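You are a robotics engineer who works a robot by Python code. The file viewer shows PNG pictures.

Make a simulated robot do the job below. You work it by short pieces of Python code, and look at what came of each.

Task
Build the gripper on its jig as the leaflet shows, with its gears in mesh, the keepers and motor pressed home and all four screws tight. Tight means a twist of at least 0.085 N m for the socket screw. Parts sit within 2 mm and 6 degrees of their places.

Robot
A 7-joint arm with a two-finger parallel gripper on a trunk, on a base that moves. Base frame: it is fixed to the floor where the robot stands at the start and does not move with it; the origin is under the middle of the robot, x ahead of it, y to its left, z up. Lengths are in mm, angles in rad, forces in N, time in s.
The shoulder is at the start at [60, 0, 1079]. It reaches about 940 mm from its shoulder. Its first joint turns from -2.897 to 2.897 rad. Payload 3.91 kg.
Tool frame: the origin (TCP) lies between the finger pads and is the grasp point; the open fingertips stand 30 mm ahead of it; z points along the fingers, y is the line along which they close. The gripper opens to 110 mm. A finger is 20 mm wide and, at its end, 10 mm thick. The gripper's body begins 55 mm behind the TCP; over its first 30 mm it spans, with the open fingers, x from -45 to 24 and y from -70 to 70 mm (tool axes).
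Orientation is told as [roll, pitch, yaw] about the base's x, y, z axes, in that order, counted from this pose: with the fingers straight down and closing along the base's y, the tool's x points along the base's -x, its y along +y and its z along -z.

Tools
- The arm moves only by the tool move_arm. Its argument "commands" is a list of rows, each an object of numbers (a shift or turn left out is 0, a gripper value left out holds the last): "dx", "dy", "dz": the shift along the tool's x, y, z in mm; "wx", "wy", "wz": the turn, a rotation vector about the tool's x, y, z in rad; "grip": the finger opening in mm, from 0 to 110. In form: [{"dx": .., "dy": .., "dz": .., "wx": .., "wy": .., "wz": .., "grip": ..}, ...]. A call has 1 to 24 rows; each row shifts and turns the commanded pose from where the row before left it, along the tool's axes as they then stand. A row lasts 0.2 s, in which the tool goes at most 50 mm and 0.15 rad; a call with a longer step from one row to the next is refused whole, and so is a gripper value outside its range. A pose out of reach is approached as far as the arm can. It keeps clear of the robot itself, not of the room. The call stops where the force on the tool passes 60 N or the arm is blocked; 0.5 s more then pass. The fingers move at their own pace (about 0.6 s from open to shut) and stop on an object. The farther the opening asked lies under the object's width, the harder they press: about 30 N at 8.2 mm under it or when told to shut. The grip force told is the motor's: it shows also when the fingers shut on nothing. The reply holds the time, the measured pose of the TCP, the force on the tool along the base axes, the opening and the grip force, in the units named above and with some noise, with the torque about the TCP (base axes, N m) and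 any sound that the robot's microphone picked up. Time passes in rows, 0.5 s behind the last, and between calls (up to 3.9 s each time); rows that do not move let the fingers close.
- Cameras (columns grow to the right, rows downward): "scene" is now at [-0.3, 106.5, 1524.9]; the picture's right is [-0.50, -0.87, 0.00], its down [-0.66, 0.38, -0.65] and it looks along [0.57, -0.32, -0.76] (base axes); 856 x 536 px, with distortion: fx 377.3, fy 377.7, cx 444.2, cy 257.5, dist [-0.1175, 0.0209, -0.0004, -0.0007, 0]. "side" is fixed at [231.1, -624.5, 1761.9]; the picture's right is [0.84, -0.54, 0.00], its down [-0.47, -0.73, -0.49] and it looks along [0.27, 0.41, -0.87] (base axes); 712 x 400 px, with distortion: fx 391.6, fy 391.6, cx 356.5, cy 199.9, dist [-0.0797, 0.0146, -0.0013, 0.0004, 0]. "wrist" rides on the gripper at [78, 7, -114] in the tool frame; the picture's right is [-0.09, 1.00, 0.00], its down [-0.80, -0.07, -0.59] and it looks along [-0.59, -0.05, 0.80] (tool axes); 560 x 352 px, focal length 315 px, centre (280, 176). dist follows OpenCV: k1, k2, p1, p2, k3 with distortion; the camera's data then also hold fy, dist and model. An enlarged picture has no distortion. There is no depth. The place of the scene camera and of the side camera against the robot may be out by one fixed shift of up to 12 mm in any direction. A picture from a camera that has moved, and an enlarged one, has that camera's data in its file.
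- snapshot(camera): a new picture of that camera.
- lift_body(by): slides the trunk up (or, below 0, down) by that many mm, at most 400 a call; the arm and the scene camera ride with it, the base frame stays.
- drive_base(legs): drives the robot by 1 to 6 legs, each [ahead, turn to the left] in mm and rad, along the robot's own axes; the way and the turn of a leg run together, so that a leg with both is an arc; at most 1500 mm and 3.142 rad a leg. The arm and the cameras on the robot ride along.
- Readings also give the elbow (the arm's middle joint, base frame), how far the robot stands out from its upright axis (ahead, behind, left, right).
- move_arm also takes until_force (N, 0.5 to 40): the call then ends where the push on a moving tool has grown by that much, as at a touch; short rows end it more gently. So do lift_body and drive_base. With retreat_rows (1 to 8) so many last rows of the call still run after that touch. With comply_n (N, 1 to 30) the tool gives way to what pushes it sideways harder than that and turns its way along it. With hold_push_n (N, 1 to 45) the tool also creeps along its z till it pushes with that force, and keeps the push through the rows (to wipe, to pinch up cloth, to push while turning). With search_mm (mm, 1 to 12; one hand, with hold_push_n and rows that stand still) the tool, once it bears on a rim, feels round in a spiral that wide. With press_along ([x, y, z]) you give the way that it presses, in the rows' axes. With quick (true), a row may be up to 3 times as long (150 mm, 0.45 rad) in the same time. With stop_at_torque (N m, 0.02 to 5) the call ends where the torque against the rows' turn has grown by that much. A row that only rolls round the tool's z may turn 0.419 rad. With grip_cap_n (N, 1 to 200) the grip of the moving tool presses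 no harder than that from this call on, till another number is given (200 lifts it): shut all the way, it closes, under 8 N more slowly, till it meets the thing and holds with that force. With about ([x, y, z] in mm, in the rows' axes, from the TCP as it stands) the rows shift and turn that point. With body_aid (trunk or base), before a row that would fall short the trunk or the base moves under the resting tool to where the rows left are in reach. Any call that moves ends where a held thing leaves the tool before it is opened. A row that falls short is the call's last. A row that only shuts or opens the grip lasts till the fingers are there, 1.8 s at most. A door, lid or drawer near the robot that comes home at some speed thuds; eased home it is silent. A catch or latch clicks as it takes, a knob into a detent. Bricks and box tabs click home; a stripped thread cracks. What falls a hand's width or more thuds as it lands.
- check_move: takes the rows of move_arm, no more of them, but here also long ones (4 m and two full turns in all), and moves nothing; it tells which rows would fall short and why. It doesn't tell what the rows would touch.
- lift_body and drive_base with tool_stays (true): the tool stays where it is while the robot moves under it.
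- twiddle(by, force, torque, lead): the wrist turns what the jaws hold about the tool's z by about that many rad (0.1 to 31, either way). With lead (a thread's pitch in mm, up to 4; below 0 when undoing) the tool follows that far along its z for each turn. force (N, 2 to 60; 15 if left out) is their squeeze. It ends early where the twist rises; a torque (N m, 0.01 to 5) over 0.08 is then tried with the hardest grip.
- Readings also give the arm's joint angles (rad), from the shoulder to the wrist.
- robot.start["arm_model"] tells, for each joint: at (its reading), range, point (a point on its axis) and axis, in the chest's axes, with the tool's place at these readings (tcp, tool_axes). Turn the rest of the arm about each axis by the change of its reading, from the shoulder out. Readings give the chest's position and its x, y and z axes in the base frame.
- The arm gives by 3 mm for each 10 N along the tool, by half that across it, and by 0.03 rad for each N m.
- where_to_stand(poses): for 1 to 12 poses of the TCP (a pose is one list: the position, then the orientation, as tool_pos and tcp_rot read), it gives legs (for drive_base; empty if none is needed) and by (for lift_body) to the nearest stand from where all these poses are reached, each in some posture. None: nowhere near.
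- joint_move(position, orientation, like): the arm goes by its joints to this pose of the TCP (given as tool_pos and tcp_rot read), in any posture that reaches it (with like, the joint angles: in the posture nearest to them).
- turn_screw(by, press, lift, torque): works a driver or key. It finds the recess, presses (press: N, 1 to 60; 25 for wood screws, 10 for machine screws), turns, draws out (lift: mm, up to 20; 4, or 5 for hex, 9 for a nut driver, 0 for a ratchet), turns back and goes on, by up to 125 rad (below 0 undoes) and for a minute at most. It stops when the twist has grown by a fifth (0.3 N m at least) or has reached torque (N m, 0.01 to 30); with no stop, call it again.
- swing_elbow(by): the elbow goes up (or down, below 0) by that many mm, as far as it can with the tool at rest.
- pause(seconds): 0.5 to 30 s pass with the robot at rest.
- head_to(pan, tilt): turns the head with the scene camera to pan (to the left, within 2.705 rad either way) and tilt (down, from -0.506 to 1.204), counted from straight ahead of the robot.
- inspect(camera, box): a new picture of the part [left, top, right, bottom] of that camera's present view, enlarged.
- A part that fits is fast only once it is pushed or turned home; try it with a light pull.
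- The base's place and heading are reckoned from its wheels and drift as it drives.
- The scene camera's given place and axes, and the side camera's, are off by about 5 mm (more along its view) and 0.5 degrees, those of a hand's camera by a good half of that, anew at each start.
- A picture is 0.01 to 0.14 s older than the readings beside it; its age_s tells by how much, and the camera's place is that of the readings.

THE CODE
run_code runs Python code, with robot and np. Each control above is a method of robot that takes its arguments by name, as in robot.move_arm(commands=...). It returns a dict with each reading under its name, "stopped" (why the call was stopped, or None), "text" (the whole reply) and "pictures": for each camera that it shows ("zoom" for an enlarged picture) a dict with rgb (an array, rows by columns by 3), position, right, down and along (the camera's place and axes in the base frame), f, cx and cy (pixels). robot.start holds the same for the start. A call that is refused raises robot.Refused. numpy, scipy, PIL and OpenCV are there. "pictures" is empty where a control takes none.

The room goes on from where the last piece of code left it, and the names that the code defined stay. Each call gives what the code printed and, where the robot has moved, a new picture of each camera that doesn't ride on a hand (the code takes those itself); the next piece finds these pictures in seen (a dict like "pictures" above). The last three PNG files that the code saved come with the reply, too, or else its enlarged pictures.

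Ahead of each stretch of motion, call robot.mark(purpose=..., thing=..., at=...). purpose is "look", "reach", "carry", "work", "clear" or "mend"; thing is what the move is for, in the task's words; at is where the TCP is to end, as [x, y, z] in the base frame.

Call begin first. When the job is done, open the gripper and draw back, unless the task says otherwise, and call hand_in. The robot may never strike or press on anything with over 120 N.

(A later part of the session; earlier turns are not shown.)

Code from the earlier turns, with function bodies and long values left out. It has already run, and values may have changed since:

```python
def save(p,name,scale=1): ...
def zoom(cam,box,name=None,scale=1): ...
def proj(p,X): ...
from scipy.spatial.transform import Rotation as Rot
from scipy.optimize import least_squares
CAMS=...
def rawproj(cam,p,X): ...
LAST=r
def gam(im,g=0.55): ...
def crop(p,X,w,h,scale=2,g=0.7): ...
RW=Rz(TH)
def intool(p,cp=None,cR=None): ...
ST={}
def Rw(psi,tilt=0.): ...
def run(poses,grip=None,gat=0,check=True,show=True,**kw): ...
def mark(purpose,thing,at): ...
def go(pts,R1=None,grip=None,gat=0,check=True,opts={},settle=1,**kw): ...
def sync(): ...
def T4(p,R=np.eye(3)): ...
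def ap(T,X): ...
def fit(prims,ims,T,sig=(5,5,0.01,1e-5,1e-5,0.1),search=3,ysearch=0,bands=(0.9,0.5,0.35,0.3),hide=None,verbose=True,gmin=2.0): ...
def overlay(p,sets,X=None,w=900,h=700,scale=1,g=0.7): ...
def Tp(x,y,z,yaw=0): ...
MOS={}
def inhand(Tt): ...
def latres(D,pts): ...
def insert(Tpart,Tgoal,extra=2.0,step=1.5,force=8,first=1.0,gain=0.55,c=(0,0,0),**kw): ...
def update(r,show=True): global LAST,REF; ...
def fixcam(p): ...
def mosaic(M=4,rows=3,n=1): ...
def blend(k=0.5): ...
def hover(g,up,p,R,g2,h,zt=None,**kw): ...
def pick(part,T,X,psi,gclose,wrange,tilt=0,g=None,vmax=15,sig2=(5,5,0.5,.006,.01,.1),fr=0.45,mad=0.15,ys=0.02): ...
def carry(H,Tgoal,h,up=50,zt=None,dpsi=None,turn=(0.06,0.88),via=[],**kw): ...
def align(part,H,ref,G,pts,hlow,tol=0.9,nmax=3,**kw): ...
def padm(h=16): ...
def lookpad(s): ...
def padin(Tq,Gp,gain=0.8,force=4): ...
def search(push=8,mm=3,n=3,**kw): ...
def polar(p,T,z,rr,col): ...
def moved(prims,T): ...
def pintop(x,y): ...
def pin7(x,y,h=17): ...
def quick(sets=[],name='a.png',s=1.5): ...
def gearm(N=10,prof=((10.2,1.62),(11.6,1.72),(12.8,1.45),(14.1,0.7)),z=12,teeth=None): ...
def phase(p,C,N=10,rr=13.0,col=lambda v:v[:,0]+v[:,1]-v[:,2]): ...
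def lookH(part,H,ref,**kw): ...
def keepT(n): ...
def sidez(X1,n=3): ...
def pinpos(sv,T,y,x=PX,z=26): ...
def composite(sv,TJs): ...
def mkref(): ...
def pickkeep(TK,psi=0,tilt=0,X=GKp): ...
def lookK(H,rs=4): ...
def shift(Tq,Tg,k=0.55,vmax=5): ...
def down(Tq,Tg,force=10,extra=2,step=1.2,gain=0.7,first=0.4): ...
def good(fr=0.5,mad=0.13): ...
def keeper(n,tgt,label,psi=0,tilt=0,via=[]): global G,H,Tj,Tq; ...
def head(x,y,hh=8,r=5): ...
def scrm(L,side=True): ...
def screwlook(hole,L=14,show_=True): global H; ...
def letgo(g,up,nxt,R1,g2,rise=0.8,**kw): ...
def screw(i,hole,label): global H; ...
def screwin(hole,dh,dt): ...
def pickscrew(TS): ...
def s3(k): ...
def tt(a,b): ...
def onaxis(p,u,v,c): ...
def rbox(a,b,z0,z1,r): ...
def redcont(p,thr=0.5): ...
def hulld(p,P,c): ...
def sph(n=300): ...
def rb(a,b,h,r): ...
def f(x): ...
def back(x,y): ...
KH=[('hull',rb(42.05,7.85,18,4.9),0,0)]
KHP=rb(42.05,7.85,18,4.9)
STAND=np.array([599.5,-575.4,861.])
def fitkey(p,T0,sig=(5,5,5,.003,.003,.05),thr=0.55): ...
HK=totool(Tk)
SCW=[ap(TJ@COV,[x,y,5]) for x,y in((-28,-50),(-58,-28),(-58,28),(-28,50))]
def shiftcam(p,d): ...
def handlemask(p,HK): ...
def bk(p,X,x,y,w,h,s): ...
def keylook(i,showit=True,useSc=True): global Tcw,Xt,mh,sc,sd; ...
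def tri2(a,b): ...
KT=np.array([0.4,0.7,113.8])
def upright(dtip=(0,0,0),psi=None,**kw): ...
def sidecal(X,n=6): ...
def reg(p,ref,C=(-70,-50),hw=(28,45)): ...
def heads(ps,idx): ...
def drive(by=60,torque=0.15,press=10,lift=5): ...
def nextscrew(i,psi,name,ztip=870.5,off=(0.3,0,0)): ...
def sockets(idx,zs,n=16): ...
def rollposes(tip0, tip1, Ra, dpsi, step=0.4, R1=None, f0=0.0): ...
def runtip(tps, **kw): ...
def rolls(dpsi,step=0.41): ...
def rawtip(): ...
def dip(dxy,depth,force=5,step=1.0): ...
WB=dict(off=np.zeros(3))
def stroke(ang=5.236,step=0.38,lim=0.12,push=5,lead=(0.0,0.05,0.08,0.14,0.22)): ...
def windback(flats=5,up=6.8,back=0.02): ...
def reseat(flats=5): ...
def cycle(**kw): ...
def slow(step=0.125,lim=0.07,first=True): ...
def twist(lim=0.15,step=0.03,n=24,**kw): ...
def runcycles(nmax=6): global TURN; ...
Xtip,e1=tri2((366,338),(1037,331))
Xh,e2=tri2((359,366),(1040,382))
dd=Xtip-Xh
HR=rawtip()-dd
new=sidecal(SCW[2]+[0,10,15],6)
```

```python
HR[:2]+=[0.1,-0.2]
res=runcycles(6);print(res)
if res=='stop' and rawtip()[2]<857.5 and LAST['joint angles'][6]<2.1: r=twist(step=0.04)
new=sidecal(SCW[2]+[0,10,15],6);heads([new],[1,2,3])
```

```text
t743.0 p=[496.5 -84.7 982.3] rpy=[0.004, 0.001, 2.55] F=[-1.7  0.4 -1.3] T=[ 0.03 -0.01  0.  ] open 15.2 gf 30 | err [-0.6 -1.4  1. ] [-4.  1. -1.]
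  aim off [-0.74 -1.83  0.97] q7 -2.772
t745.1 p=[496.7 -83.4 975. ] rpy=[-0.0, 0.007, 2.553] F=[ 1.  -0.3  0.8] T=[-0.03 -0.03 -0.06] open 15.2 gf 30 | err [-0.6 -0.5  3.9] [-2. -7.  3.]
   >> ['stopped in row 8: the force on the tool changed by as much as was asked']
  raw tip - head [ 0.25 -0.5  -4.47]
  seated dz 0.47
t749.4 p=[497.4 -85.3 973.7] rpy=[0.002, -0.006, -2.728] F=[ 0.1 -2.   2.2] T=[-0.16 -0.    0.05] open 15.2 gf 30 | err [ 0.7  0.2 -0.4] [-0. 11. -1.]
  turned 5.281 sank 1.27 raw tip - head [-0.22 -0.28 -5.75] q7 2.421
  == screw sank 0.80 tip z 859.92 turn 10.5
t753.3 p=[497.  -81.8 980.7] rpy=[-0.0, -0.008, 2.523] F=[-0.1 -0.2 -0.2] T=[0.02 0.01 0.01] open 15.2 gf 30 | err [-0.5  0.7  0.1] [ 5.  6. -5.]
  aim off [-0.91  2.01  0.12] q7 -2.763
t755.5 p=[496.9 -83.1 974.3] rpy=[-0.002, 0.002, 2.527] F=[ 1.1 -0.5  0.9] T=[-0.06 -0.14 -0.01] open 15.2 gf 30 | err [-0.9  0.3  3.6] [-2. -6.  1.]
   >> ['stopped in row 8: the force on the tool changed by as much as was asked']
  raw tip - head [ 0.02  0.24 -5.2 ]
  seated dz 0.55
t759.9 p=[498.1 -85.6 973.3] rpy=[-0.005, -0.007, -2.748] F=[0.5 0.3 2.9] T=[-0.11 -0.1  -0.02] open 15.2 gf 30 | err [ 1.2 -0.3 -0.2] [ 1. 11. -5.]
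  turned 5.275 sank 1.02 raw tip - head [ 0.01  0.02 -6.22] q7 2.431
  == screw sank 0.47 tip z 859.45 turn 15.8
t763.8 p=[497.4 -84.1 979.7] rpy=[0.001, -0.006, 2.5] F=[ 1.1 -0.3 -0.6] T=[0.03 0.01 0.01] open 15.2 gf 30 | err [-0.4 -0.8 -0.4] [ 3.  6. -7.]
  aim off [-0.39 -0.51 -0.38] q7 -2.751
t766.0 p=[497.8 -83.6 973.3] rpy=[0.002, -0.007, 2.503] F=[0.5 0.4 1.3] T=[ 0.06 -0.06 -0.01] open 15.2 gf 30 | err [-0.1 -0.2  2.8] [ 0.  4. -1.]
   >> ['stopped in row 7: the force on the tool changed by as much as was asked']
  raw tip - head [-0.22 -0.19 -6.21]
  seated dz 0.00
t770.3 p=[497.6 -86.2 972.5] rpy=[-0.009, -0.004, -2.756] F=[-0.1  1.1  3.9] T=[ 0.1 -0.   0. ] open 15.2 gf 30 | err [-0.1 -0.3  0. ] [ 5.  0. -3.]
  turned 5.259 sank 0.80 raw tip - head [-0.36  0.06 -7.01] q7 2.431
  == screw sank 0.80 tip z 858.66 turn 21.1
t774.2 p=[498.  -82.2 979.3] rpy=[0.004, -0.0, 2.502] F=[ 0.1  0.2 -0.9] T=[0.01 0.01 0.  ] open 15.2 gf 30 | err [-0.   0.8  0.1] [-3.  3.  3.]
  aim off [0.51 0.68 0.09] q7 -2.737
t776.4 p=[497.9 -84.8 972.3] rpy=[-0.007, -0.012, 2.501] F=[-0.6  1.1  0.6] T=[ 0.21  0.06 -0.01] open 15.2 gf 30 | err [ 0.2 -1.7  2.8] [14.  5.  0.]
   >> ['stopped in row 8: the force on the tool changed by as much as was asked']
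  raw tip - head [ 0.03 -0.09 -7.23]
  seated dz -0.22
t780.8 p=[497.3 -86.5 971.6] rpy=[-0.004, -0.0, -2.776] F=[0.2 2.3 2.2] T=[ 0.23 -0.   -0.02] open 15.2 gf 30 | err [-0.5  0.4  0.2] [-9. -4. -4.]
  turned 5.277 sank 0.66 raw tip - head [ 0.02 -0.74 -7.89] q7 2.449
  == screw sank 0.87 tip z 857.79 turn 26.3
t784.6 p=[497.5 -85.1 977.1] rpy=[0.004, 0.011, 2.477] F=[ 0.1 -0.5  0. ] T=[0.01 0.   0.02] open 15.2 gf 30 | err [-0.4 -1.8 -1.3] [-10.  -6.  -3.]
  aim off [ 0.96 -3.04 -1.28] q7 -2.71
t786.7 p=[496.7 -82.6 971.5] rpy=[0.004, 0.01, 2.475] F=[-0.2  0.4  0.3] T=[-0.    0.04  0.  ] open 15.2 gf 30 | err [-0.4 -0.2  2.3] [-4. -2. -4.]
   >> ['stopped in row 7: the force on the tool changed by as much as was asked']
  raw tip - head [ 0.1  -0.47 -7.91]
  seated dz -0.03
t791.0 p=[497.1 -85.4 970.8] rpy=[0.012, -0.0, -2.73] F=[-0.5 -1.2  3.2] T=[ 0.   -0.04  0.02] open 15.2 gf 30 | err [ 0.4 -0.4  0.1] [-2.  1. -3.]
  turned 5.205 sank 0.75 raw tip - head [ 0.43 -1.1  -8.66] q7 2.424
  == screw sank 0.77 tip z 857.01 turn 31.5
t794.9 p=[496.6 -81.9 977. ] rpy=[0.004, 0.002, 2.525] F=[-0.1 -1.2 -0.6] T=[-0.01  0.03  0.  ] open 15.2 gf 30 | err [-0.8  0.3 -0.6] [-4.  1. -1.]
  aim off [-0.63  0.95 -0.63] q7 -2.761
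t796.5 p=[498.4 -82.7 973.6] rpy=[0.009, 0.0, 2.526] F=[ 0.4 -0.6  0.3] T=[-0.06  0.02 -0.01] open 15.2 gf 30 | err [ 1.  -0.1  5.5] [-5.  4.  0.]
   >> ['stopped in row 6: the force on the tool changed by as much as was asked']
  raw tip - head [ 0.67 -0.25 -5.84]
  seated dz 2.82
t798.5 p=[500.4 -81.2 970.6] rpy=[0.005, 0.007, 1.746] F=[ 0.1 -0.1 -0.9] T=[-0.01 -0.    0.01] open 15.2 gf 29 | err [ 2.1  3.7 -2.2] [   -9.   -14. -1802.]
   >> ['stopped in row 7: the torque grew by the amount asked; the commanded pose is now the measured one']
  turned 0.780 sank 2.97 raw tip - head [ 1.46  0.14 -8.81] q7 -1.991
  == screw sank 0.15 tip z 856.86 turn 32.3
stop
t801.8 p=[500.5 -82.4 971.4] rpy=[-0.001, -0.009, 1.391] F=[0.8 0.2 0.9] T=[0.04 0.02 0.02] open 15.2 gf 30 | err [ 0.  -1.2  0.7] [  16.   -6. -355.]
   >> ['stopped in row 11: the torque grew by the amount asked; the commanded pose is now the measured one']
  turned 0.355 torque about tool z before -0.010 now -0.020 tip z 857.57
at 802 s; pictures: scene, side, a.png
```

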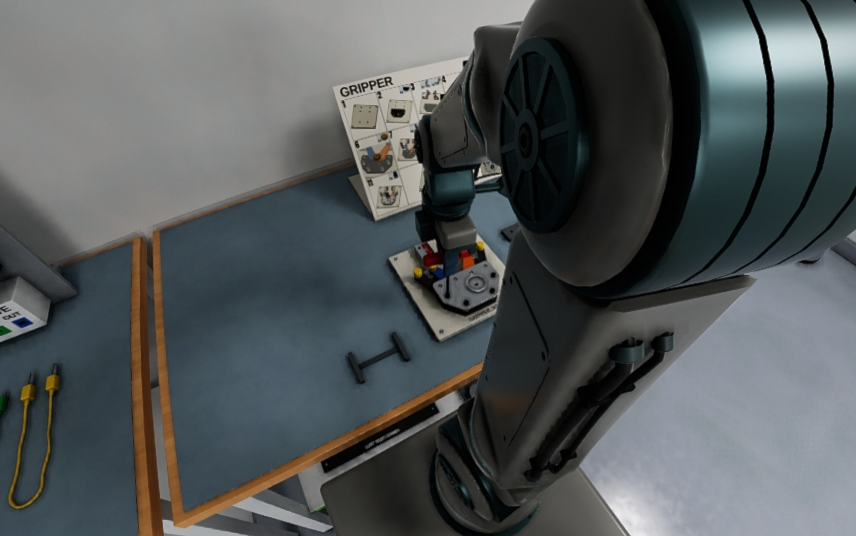

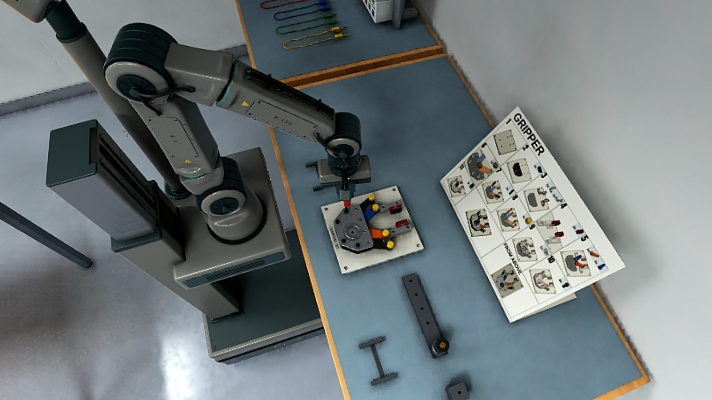

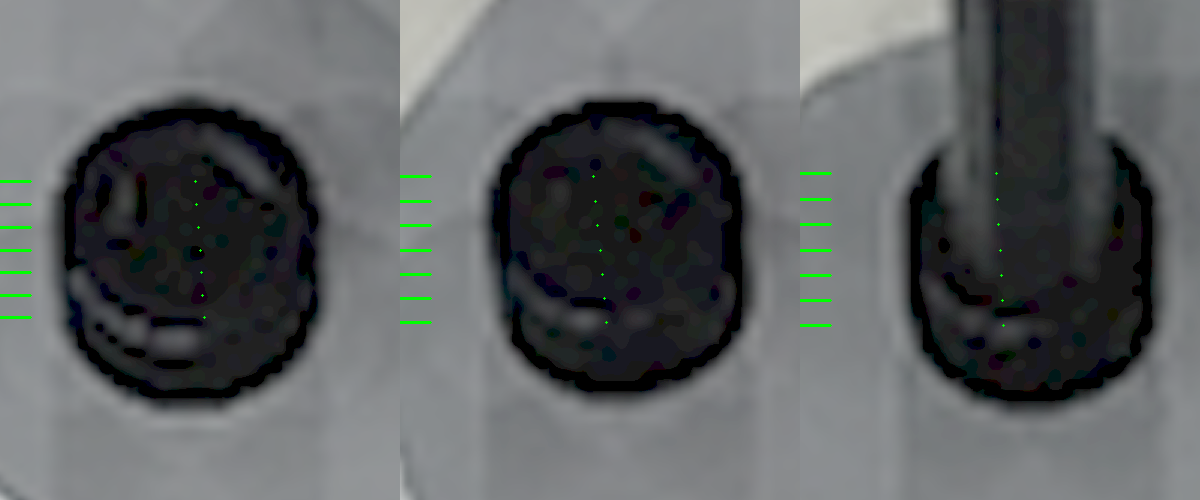

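```python
pk_=np.array([600.2,-576.1,934.4]);Rk=Rw(-0.004)
mark('carry','T-handle hex key back to its stand',pk_)
sync();r=robot.lift_body(by=73);ST['cp']=ST['cp']+[0,0,73];update(r)
MOS['tight']=mosaic()
r=go([np.array([590,-520,1026.]),pk_+[0.8,-0.3,66],pk_+[0.8,-0.3,48]],Rk,rad=[40,8],turn=(0.0,0.8))
mh=mosaic();hm=handlemask(mh,HK)
STANDE=[('poly',[(-16.8,-16.8,0),(16.8,-16.8,0),(16.8,16.8,0),(-16.8,16.8,0)],1.5,1),('poly',[(-16.8,16.8,-44.4),(-16.8,-16.8,-44.4)],1.5,1),('poly',[(-16.8,16.8,0),(-16.8,16.8,-44.4)],2,1),('poly',[(-16.8,-16.8,-44.4),(-16.8,-16.8,0)],2,1)]
print('raw tip',rawtip())
save(overlay(mh,[(KH,inhand(HK)),(STANDE,Tp(*STAND))],None,1400,660,0.625),'a.png')
sd=sidecal(STAND+[0,0,10],3);save(gam(sd['rgb'],0.6),'b.png',1.3)
```

```text
t803.3 p=[ 500.2  -82.  1043.9] rpy=[0.002, -0.001, 1.392] F=[-0.8  0.2 -0.5] T=[-0.01 -0.03 -0.04] open 15.2 gf 30 | err [-0.3  0.5 -0.5] [-7.  4.  0.]
t806.9 p=[ 602.3 -578.6  984.6] rpy=[-0.002, 0.005, -0.007] F=[-0.7  0.4 -0.7] T=[ 0.01 -0.06  0.01] open 15.2 gf 30 | err [ 1.3 -2.2  2.2] [-2.  5. -3.]
raw tip [ 599.53 -579.08  870.79]
at 807 s; pictures: scene, side, n.png, a.png, b.png
```

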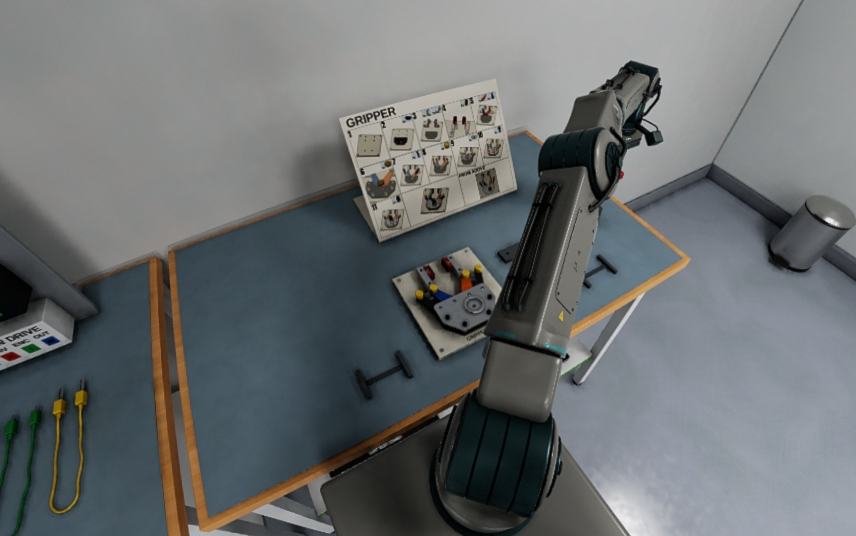

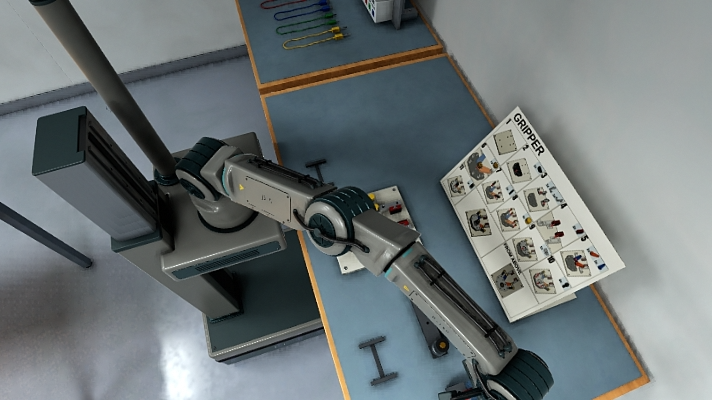

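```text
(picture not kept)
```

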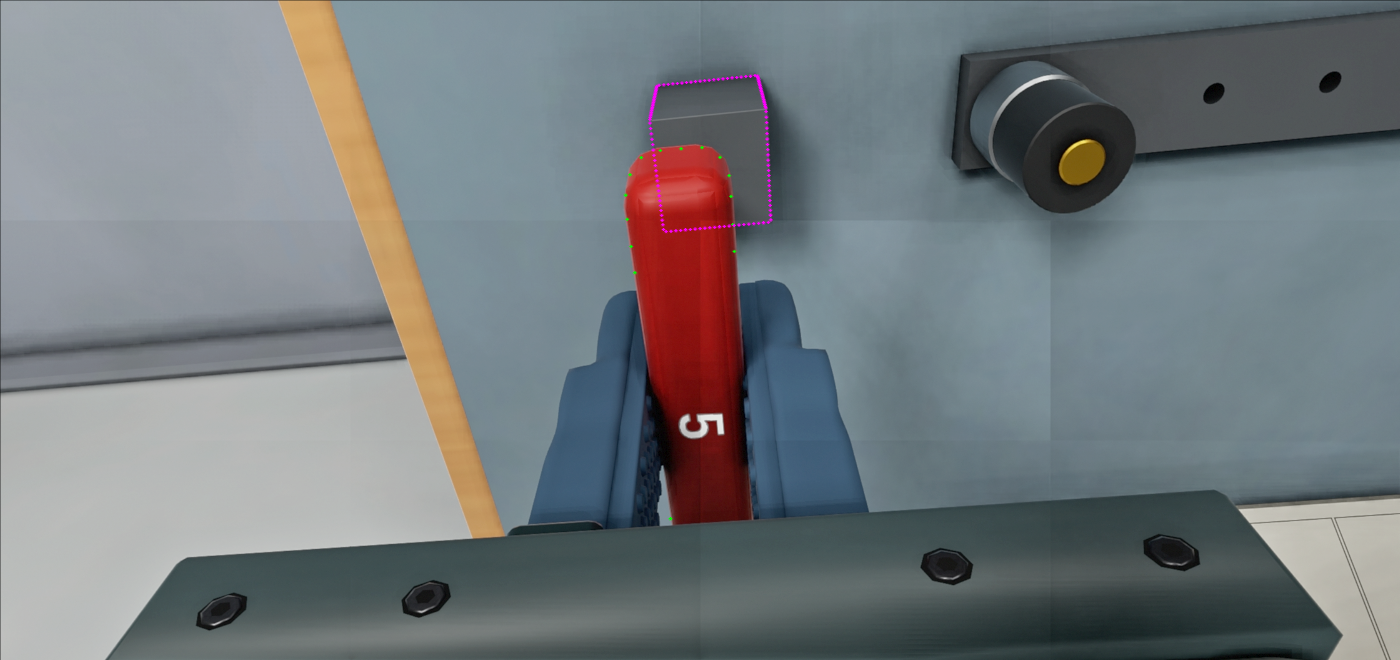

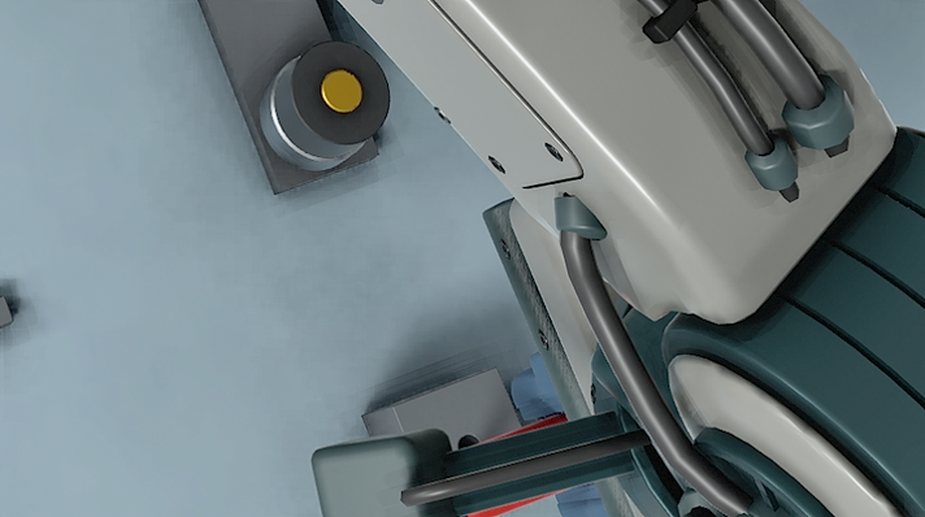

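```python
m0_=MOS['key3'];m1_=mh
def five(p):
    g=p['rgb'][640:720,1070:1170].astype(float);w=g[...,1:].mean(-1);w=np.clip(w-0.5*(np.percentile(w,95)+np.percentile(w,30)),0,None);w=(w>0)*1.0
    ys,xs=np.mgrid[640:720,1070:1170];return (w*xs).sum()/w.sum()+.5,(w*ys).sum()/w.sum()+.5
def nearend(p):
    im=p['rgb'].astype(float);rd=(im[...,0]-0.5*(im[...,1]+im[...,2]));out=[]
    for x in range(1060,1130,5):
        c=rd[215:265,x-2:x+3].mean(1);h=(c[:5].mean()+c[-5:].mean())/2;k=np.argmax(c>h);out.append(215+k-(c[k]-h)/(c[k]-c[k-1]))
    return np.mean(out)
print(five(m0_),five(m1_),nearend(m0_),nearend(m1_))
q0=intool(m0_)
def pred(x):
    T=Tp(x[0],0,0)@HK;Rr=T4(np.array([0,0,5.]),Rot.from_rotvec([0,x[1],0]).as_matrix());T=Rr@Tp(0,0,-5)@T
    return np.array([proj(q0,ap(T,KHP))[:,1].min(),proj(q0,ap(T,[0,0,0]))[1]])
b0=pred([0,0]);obs_=np.array([nearend(m1_)-nearend(m0_),five(m1_)[1]-five(m0_)[1]]);s=least_squares(lambda x:pred(x)-b0-obs_,[0,0]);print(b0,obs_,s.x,'tip shift x',s.x[0]+s.x[1]*109)
Ts=fit(STANDE,mh,Tp(*STAND),sig=(5,5,.3,.002,.002,.02),search=2,hide=handlemask(mh,HK))
print('model tip',ST['p']+ST['R']@KT)
save(np.hstack([gam(m0_['rgb'][200:760,960:1260],.7),gam(m1_['rgb'][200:760,960:1260],.7)]),'a.png',1.5)
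```

```text
(np.float64(1120.57072135785), np.float64(679.4059405940594)) (np.float64(1122.8362193362193), np.float64(679.4790764790765)) 236.7650475831641 232.19162895030232
[235.28 677.82] [-4.57  0.07] [1.01 0.08] tip shift x 9.538238345398495
  fit [ 596.87 -574.26  860.83] rpy [-0.0011, 0.0011, -0.0057] n 86/102 mad 0.070 sd [0.09 0.04 0.27 1.54 1.85 2.81]
model tip [ 601.39 -578.19  870.77]
at 807 s; pictures: a.png
```

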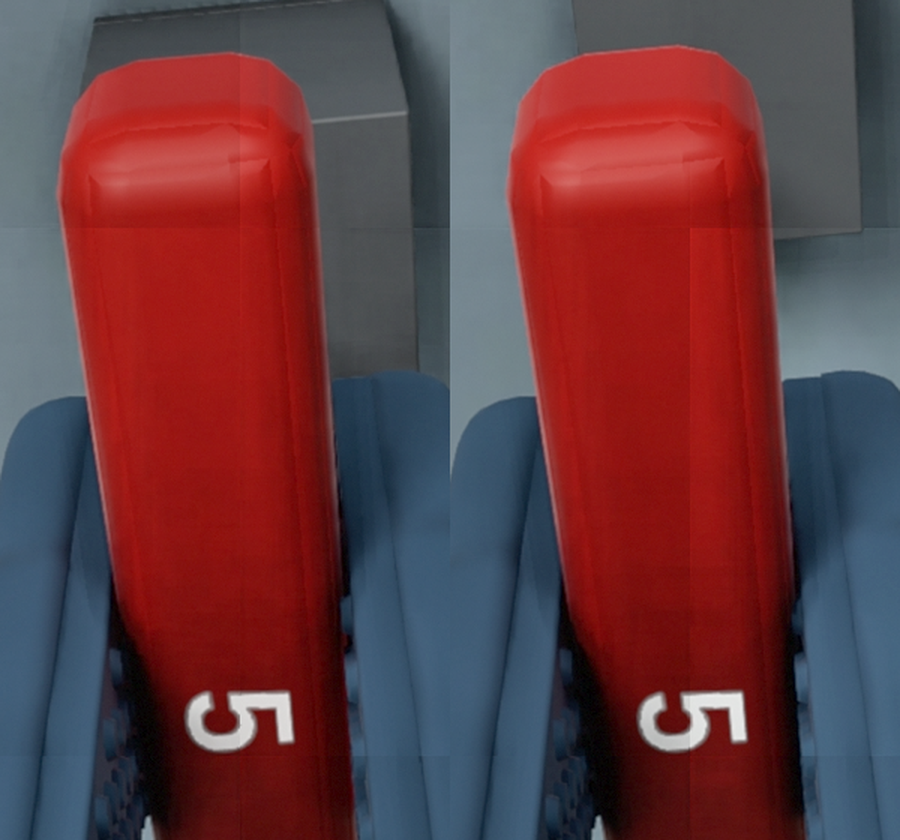

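```python
m2_=MOS['tight'];print(five(m2_),nearend(m2_))
a=overlay(mh,[(STANDE,Tp(*STAND)),(STANDE,Ts)],STAND+[-5,0,0],800,800,2.6)
sd=sidecal(STAND+[0,0,10],6);K=[('rev',KT,[(2.7,0),(2.7,-25)],1)]
b=overlay(sd,[(STANDE,Tp(*STAND)),(K,T4(ST['p'],ST['R'])),([('circ',(0,0,0),4,1)],Tp(*STAND))],STAND,800,800,5,g=0.6)
save(np.hstack([a,b]),'a.png')
```

```text
(np.float64(1121.7510760401722), np.float64(679.9835007173601)) 232.95915176401908
at 807 s; pictures: a.png
```

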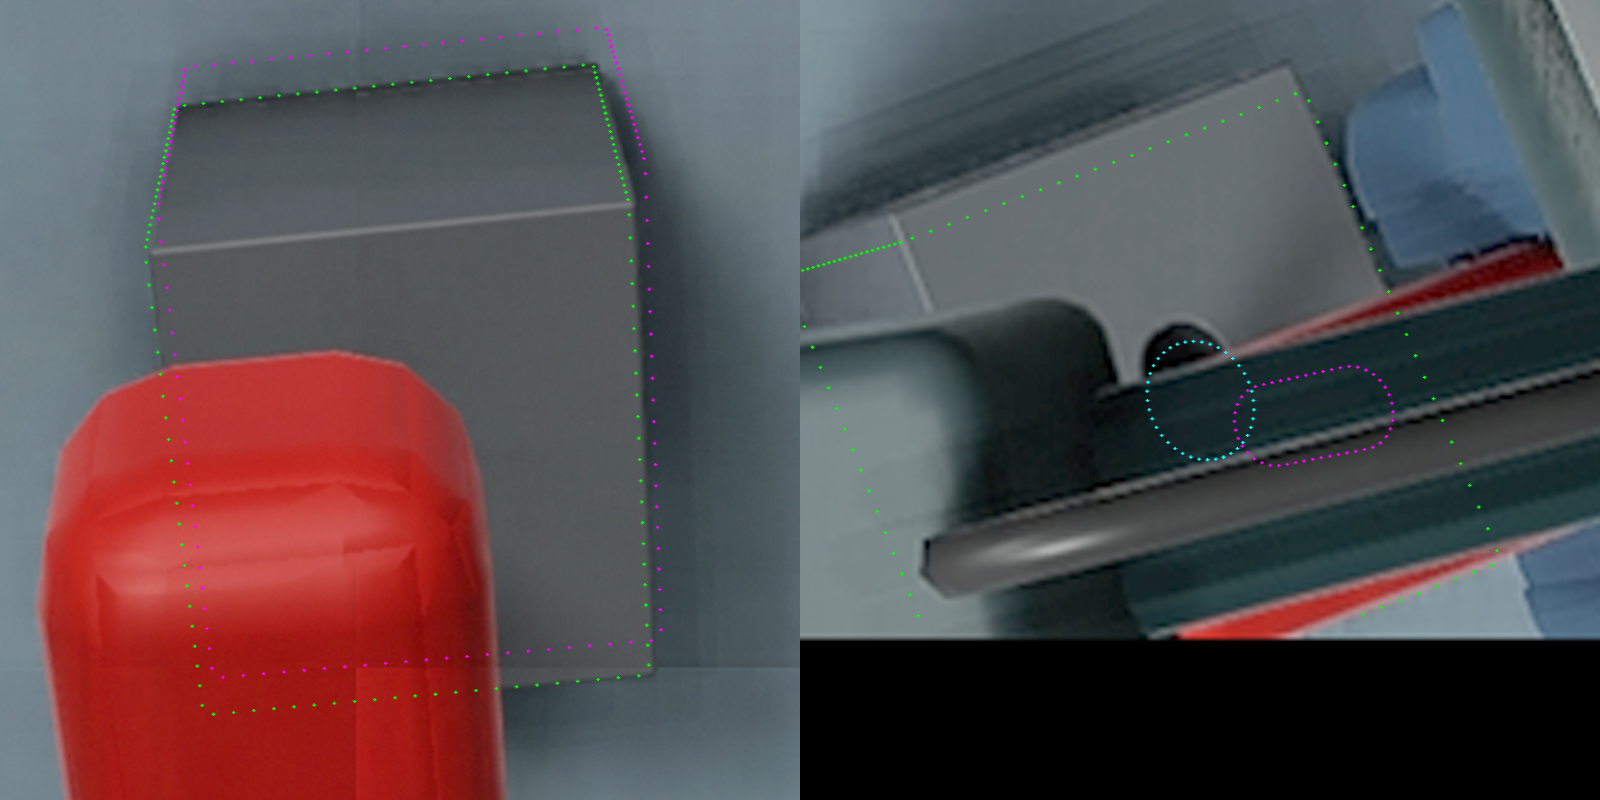

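```python
KT=np.array([0.9,0.1,113.8]);HOLE=np.array([599.5,-575.2,861.])
d=HOLE+[0,0,3.5]-(ST['p']+ST['R']@KT);print(d)
r=go([ST['cp']+d*[0.75,0.75,1]+[0,0,0.5]],Rk,vmax=4,check=False)
print('tip - hole',ST['p']+ST['R']@KT-HOLE)
mh=mosaic();save(overlay(mh,[(STANDE,Tp(*HOLE))],STAND+[-5,0,0],800,700,2.4),'a.png')
```

```text
[-1.38  3.59 -6.28]
t808.1 p=[ 600.1 -574.7  979. ] rpy=[-0.004, 0.004, -0.006] F=[ 0.3 -0.2 -0.1] T=[-0.01  0.01 -0.01] open 15.2 gf 30 | err [ 0.2 -1.   2.4] [-4.  4. -2.]
tip - hole [-0.73  0.17  4.21]
at 808 s; pictures: scene, side, n.png, a.png
```

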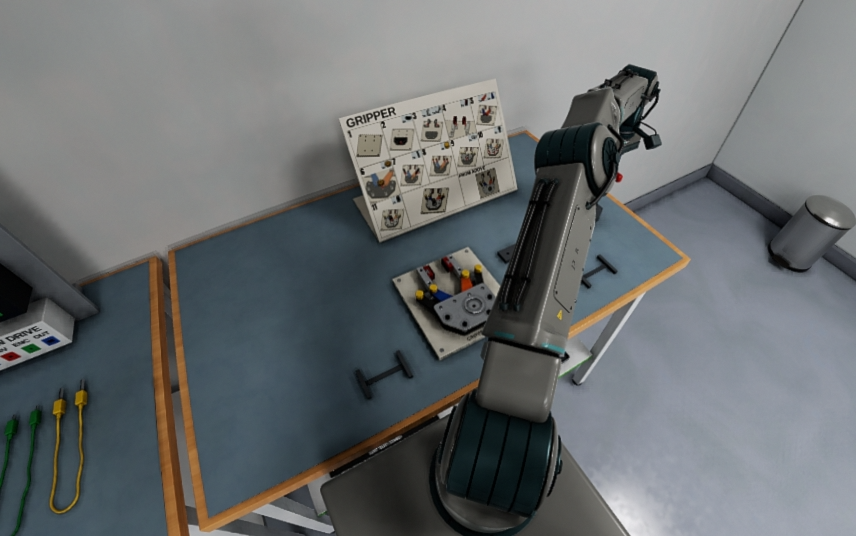

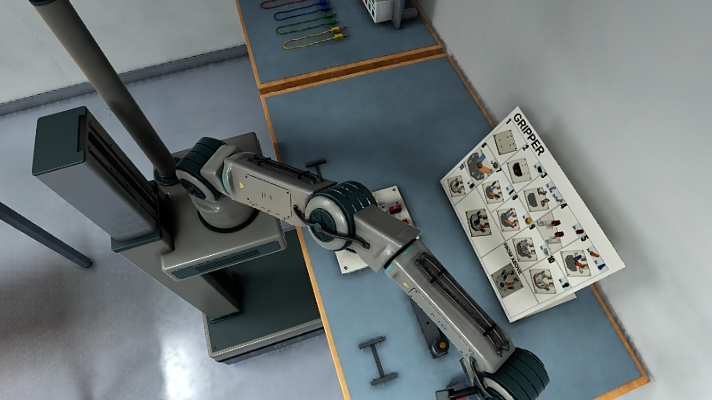

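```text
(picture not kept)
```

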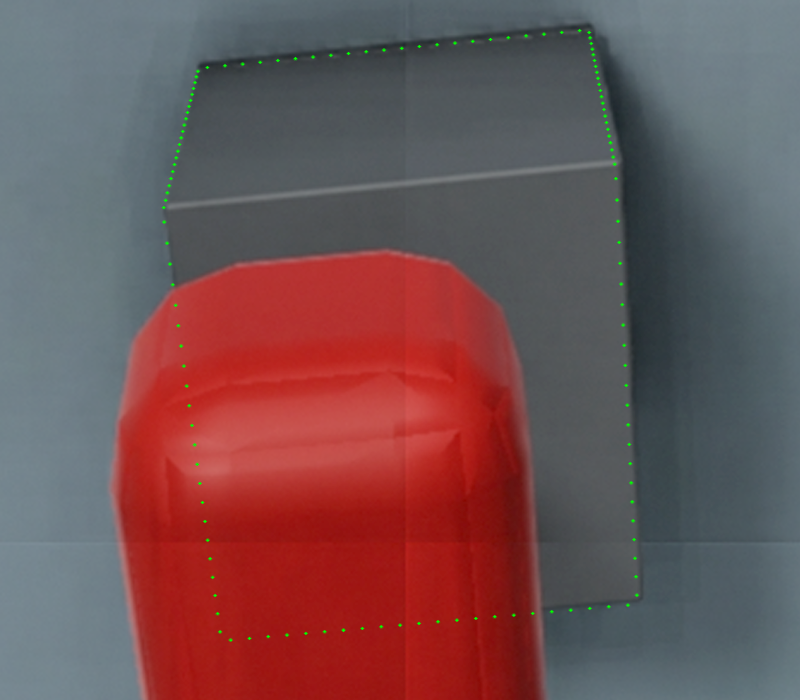

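```python
c=ST['cp']+[0.3,0,0];zs=[1.5,3,4.5,6.5,9,13,17,21,25,29,33,37,40,42,44,45.5,47]
r=run([(c-[0,0,z],Rk) for z in zs],check=False,until_force=5)
if r['stopped']: sync()
print('tip - hole',ST['p']+ST['R']@KT-HOLE,'pick z',pk_[2])
```

```text
t809.7 p=[ 600.5 -575.2  974.4] rpy=[-0.003, 0.003, -0.006] F=[-0.  -0.3  1.1] T=[-0.03 -0.02  0.01] open 15.2 gf 30 | err [ 0.3 -1.5 44.8] [-3.  4. -2.]
   >> ['stopped in row 6: the force on the tool changed by as much as was asked']
tip - hole [-0.28 -0.33 -0.39] pick z 934.4
at 810 s; pictures: scene, side
```

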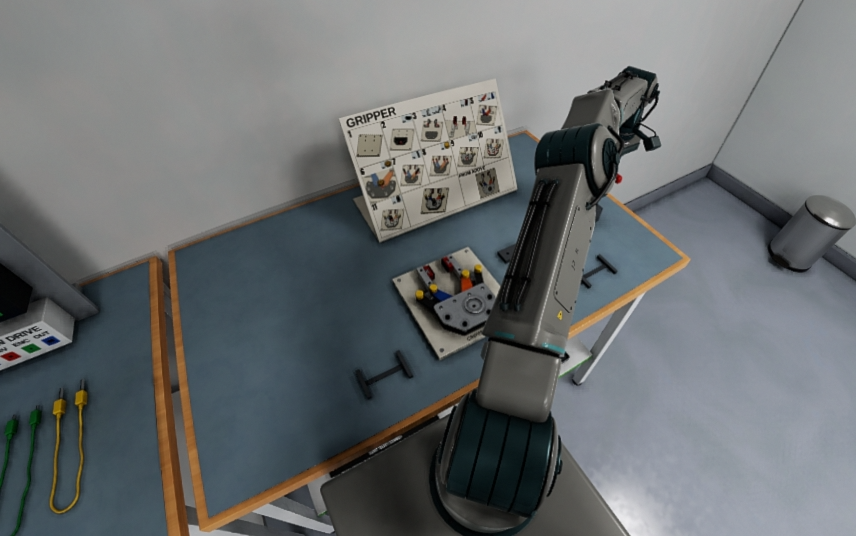

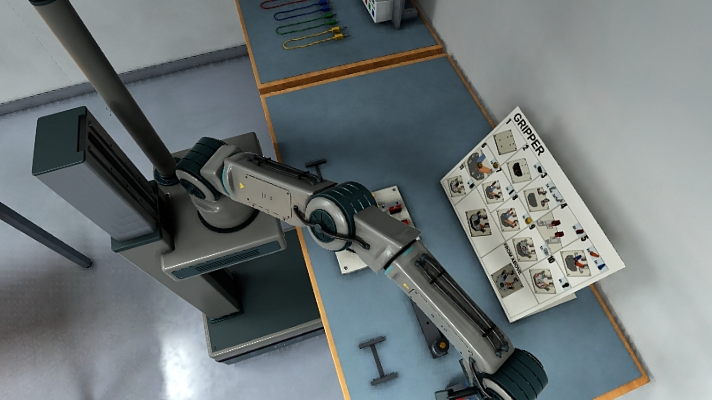

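```python
r=search(push=5,mm=4)
print('tip - hole',ST['p']+ST['R']@KT-HOLE,'pick z',pk_[2])
mh=mosaic();print(five(mh),nearend(mh));save(overlay(mh,[(STANDE,Tp(*HOLE)),(KH,inhand(HK))],None,1400,660,0.625),'a.png')
```

```text
t819.3 p=[ 602.8 -574.3  932.5] rpy=[0.003, 0.001, -0.005] F=[-0.8  0.1  0.5] T=[-0.04  0.04  0.02] open 15.2 gf 30 | err [  2.3   1.  -41.9] [ 6. -2.  1.]
   >> ['the tool went since the first touch: [3.2, -0.2, -42.0]', 'stopped in row 3: it sank and bears again, or is held from two sides; the commanded pose is now the measured one']
tip - hole [  2.23   1.38 -42.29] pick z 934.4
(np.float64(1121.6123363197794), np.float64(679.8314955203308)) 232.47235110199108
at 819 s; pictures: scene, side, n.png, a.png
```

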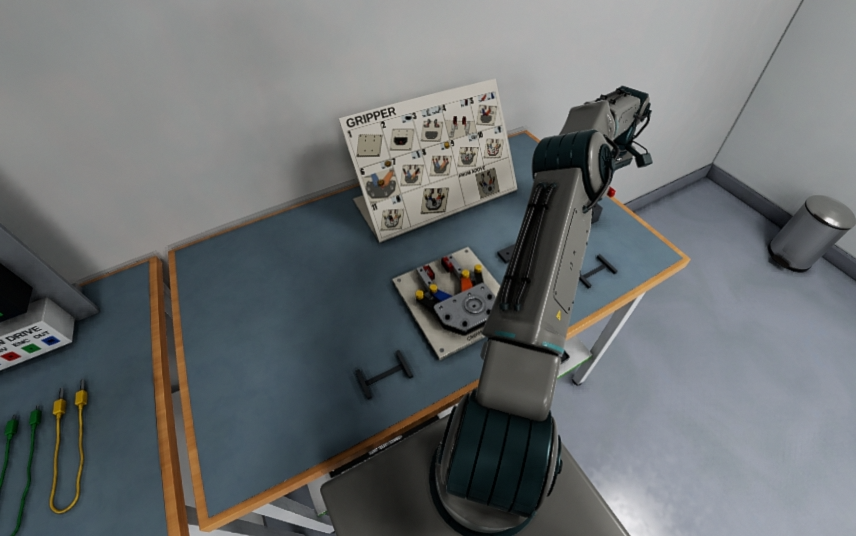

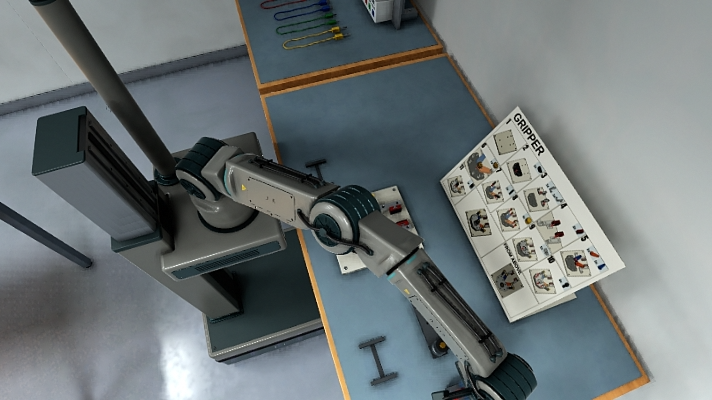

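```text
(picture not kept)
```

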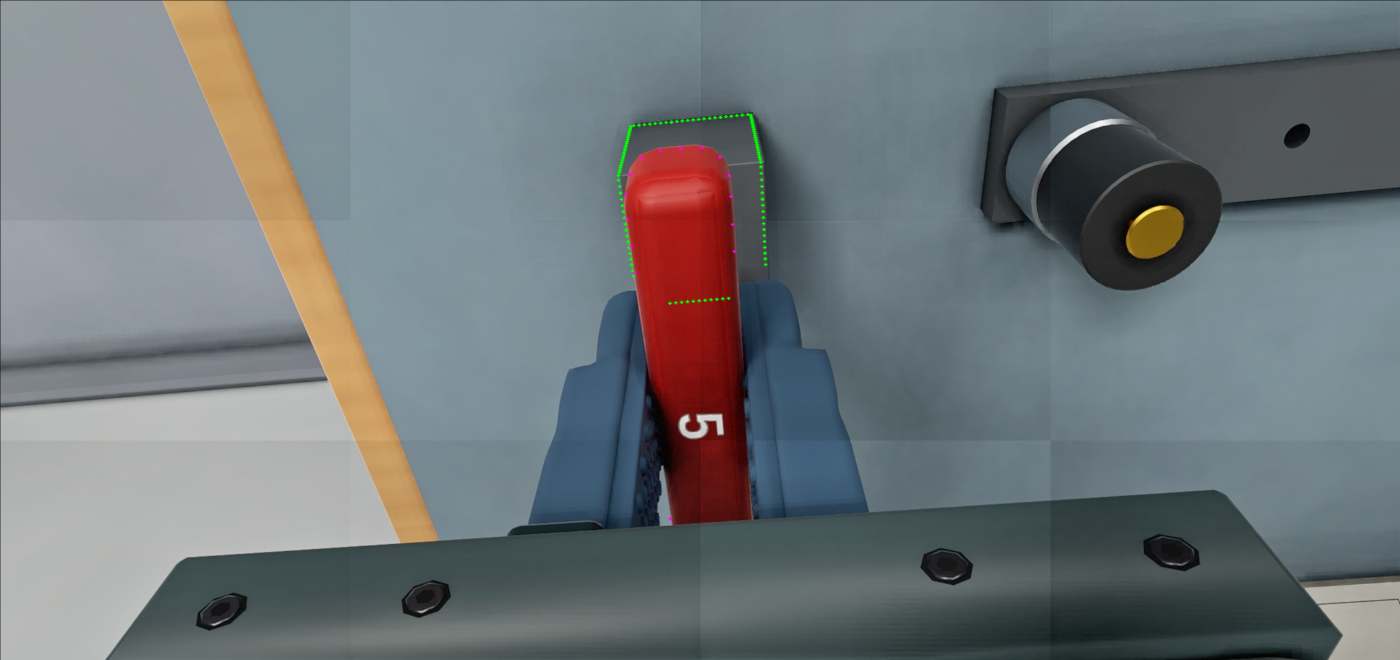

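```python
MOS['keyback']=mh
ims_=[MOS['key'],MOS['key2'],MOS['keyback']]
M0=np.array([599.4,-473.3,0])
save(np.hstack([crop(p,M0+[0,0,855],700,700,1.5,0.55) for p in (MOS['key'],MOS['keyback'])]),'a.png')
s_=robot.snapshot(camera='scene')['pictures']['scene']
zs_=[zoom('scene',[370,170,513,260]) for k in range(4)];save(np.mean([q['rgb'] for q in zs_],0).astype(np.uint8),'b.png',1.7)
```

```text
at 819 s; pictures: a.png, b.png
```

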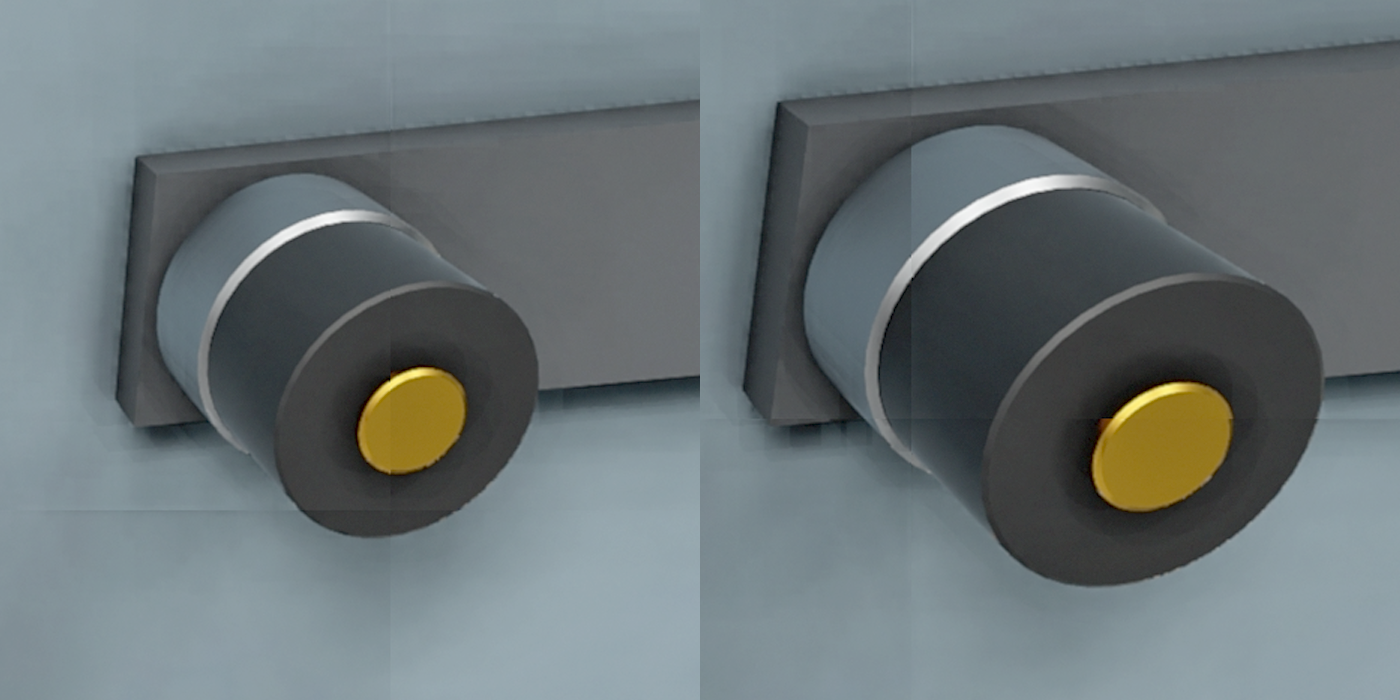

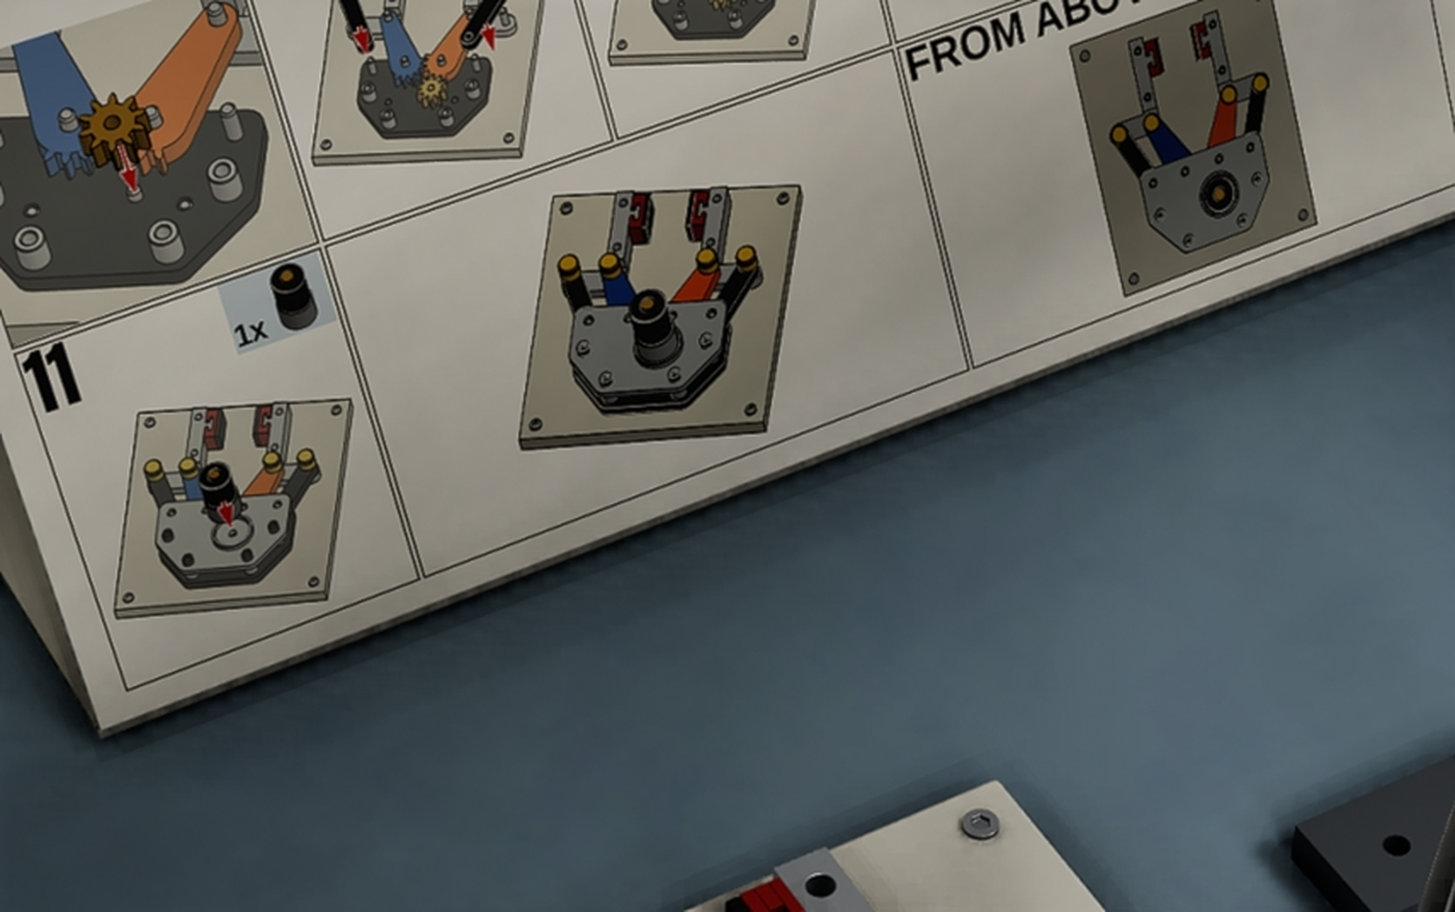

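```python
print(list(MOS.keys()))
X=M0+[0,0,882];c=CAMS['wrist'];u,v=rawproj('wrist',REF,RW.T@X);w=c['W']/6;h=c['H']/6
ims=[zoom('wrist',[u-w/2,v-h/2,u+w/2,v+h/2]) for k in range(8)];f=np.mean([q['rgb'] for q in ims],0).astype(np.uint8);save(gam(f,0.55),'a.png',2.2)
zs_=[zoom('scene',[372,190,420,235]) for k in range(8)];save(gam(np.mean([q['rgb'] for q in zs_],0).astype(np.uint8),0.6),'b.png',1.5)
```

```text
['base_h', 'jaws', 'scr', 'key', 'key2', 'key3', 'tight', 'keyback']
at 819 s; pictures: a.png, b.png
```

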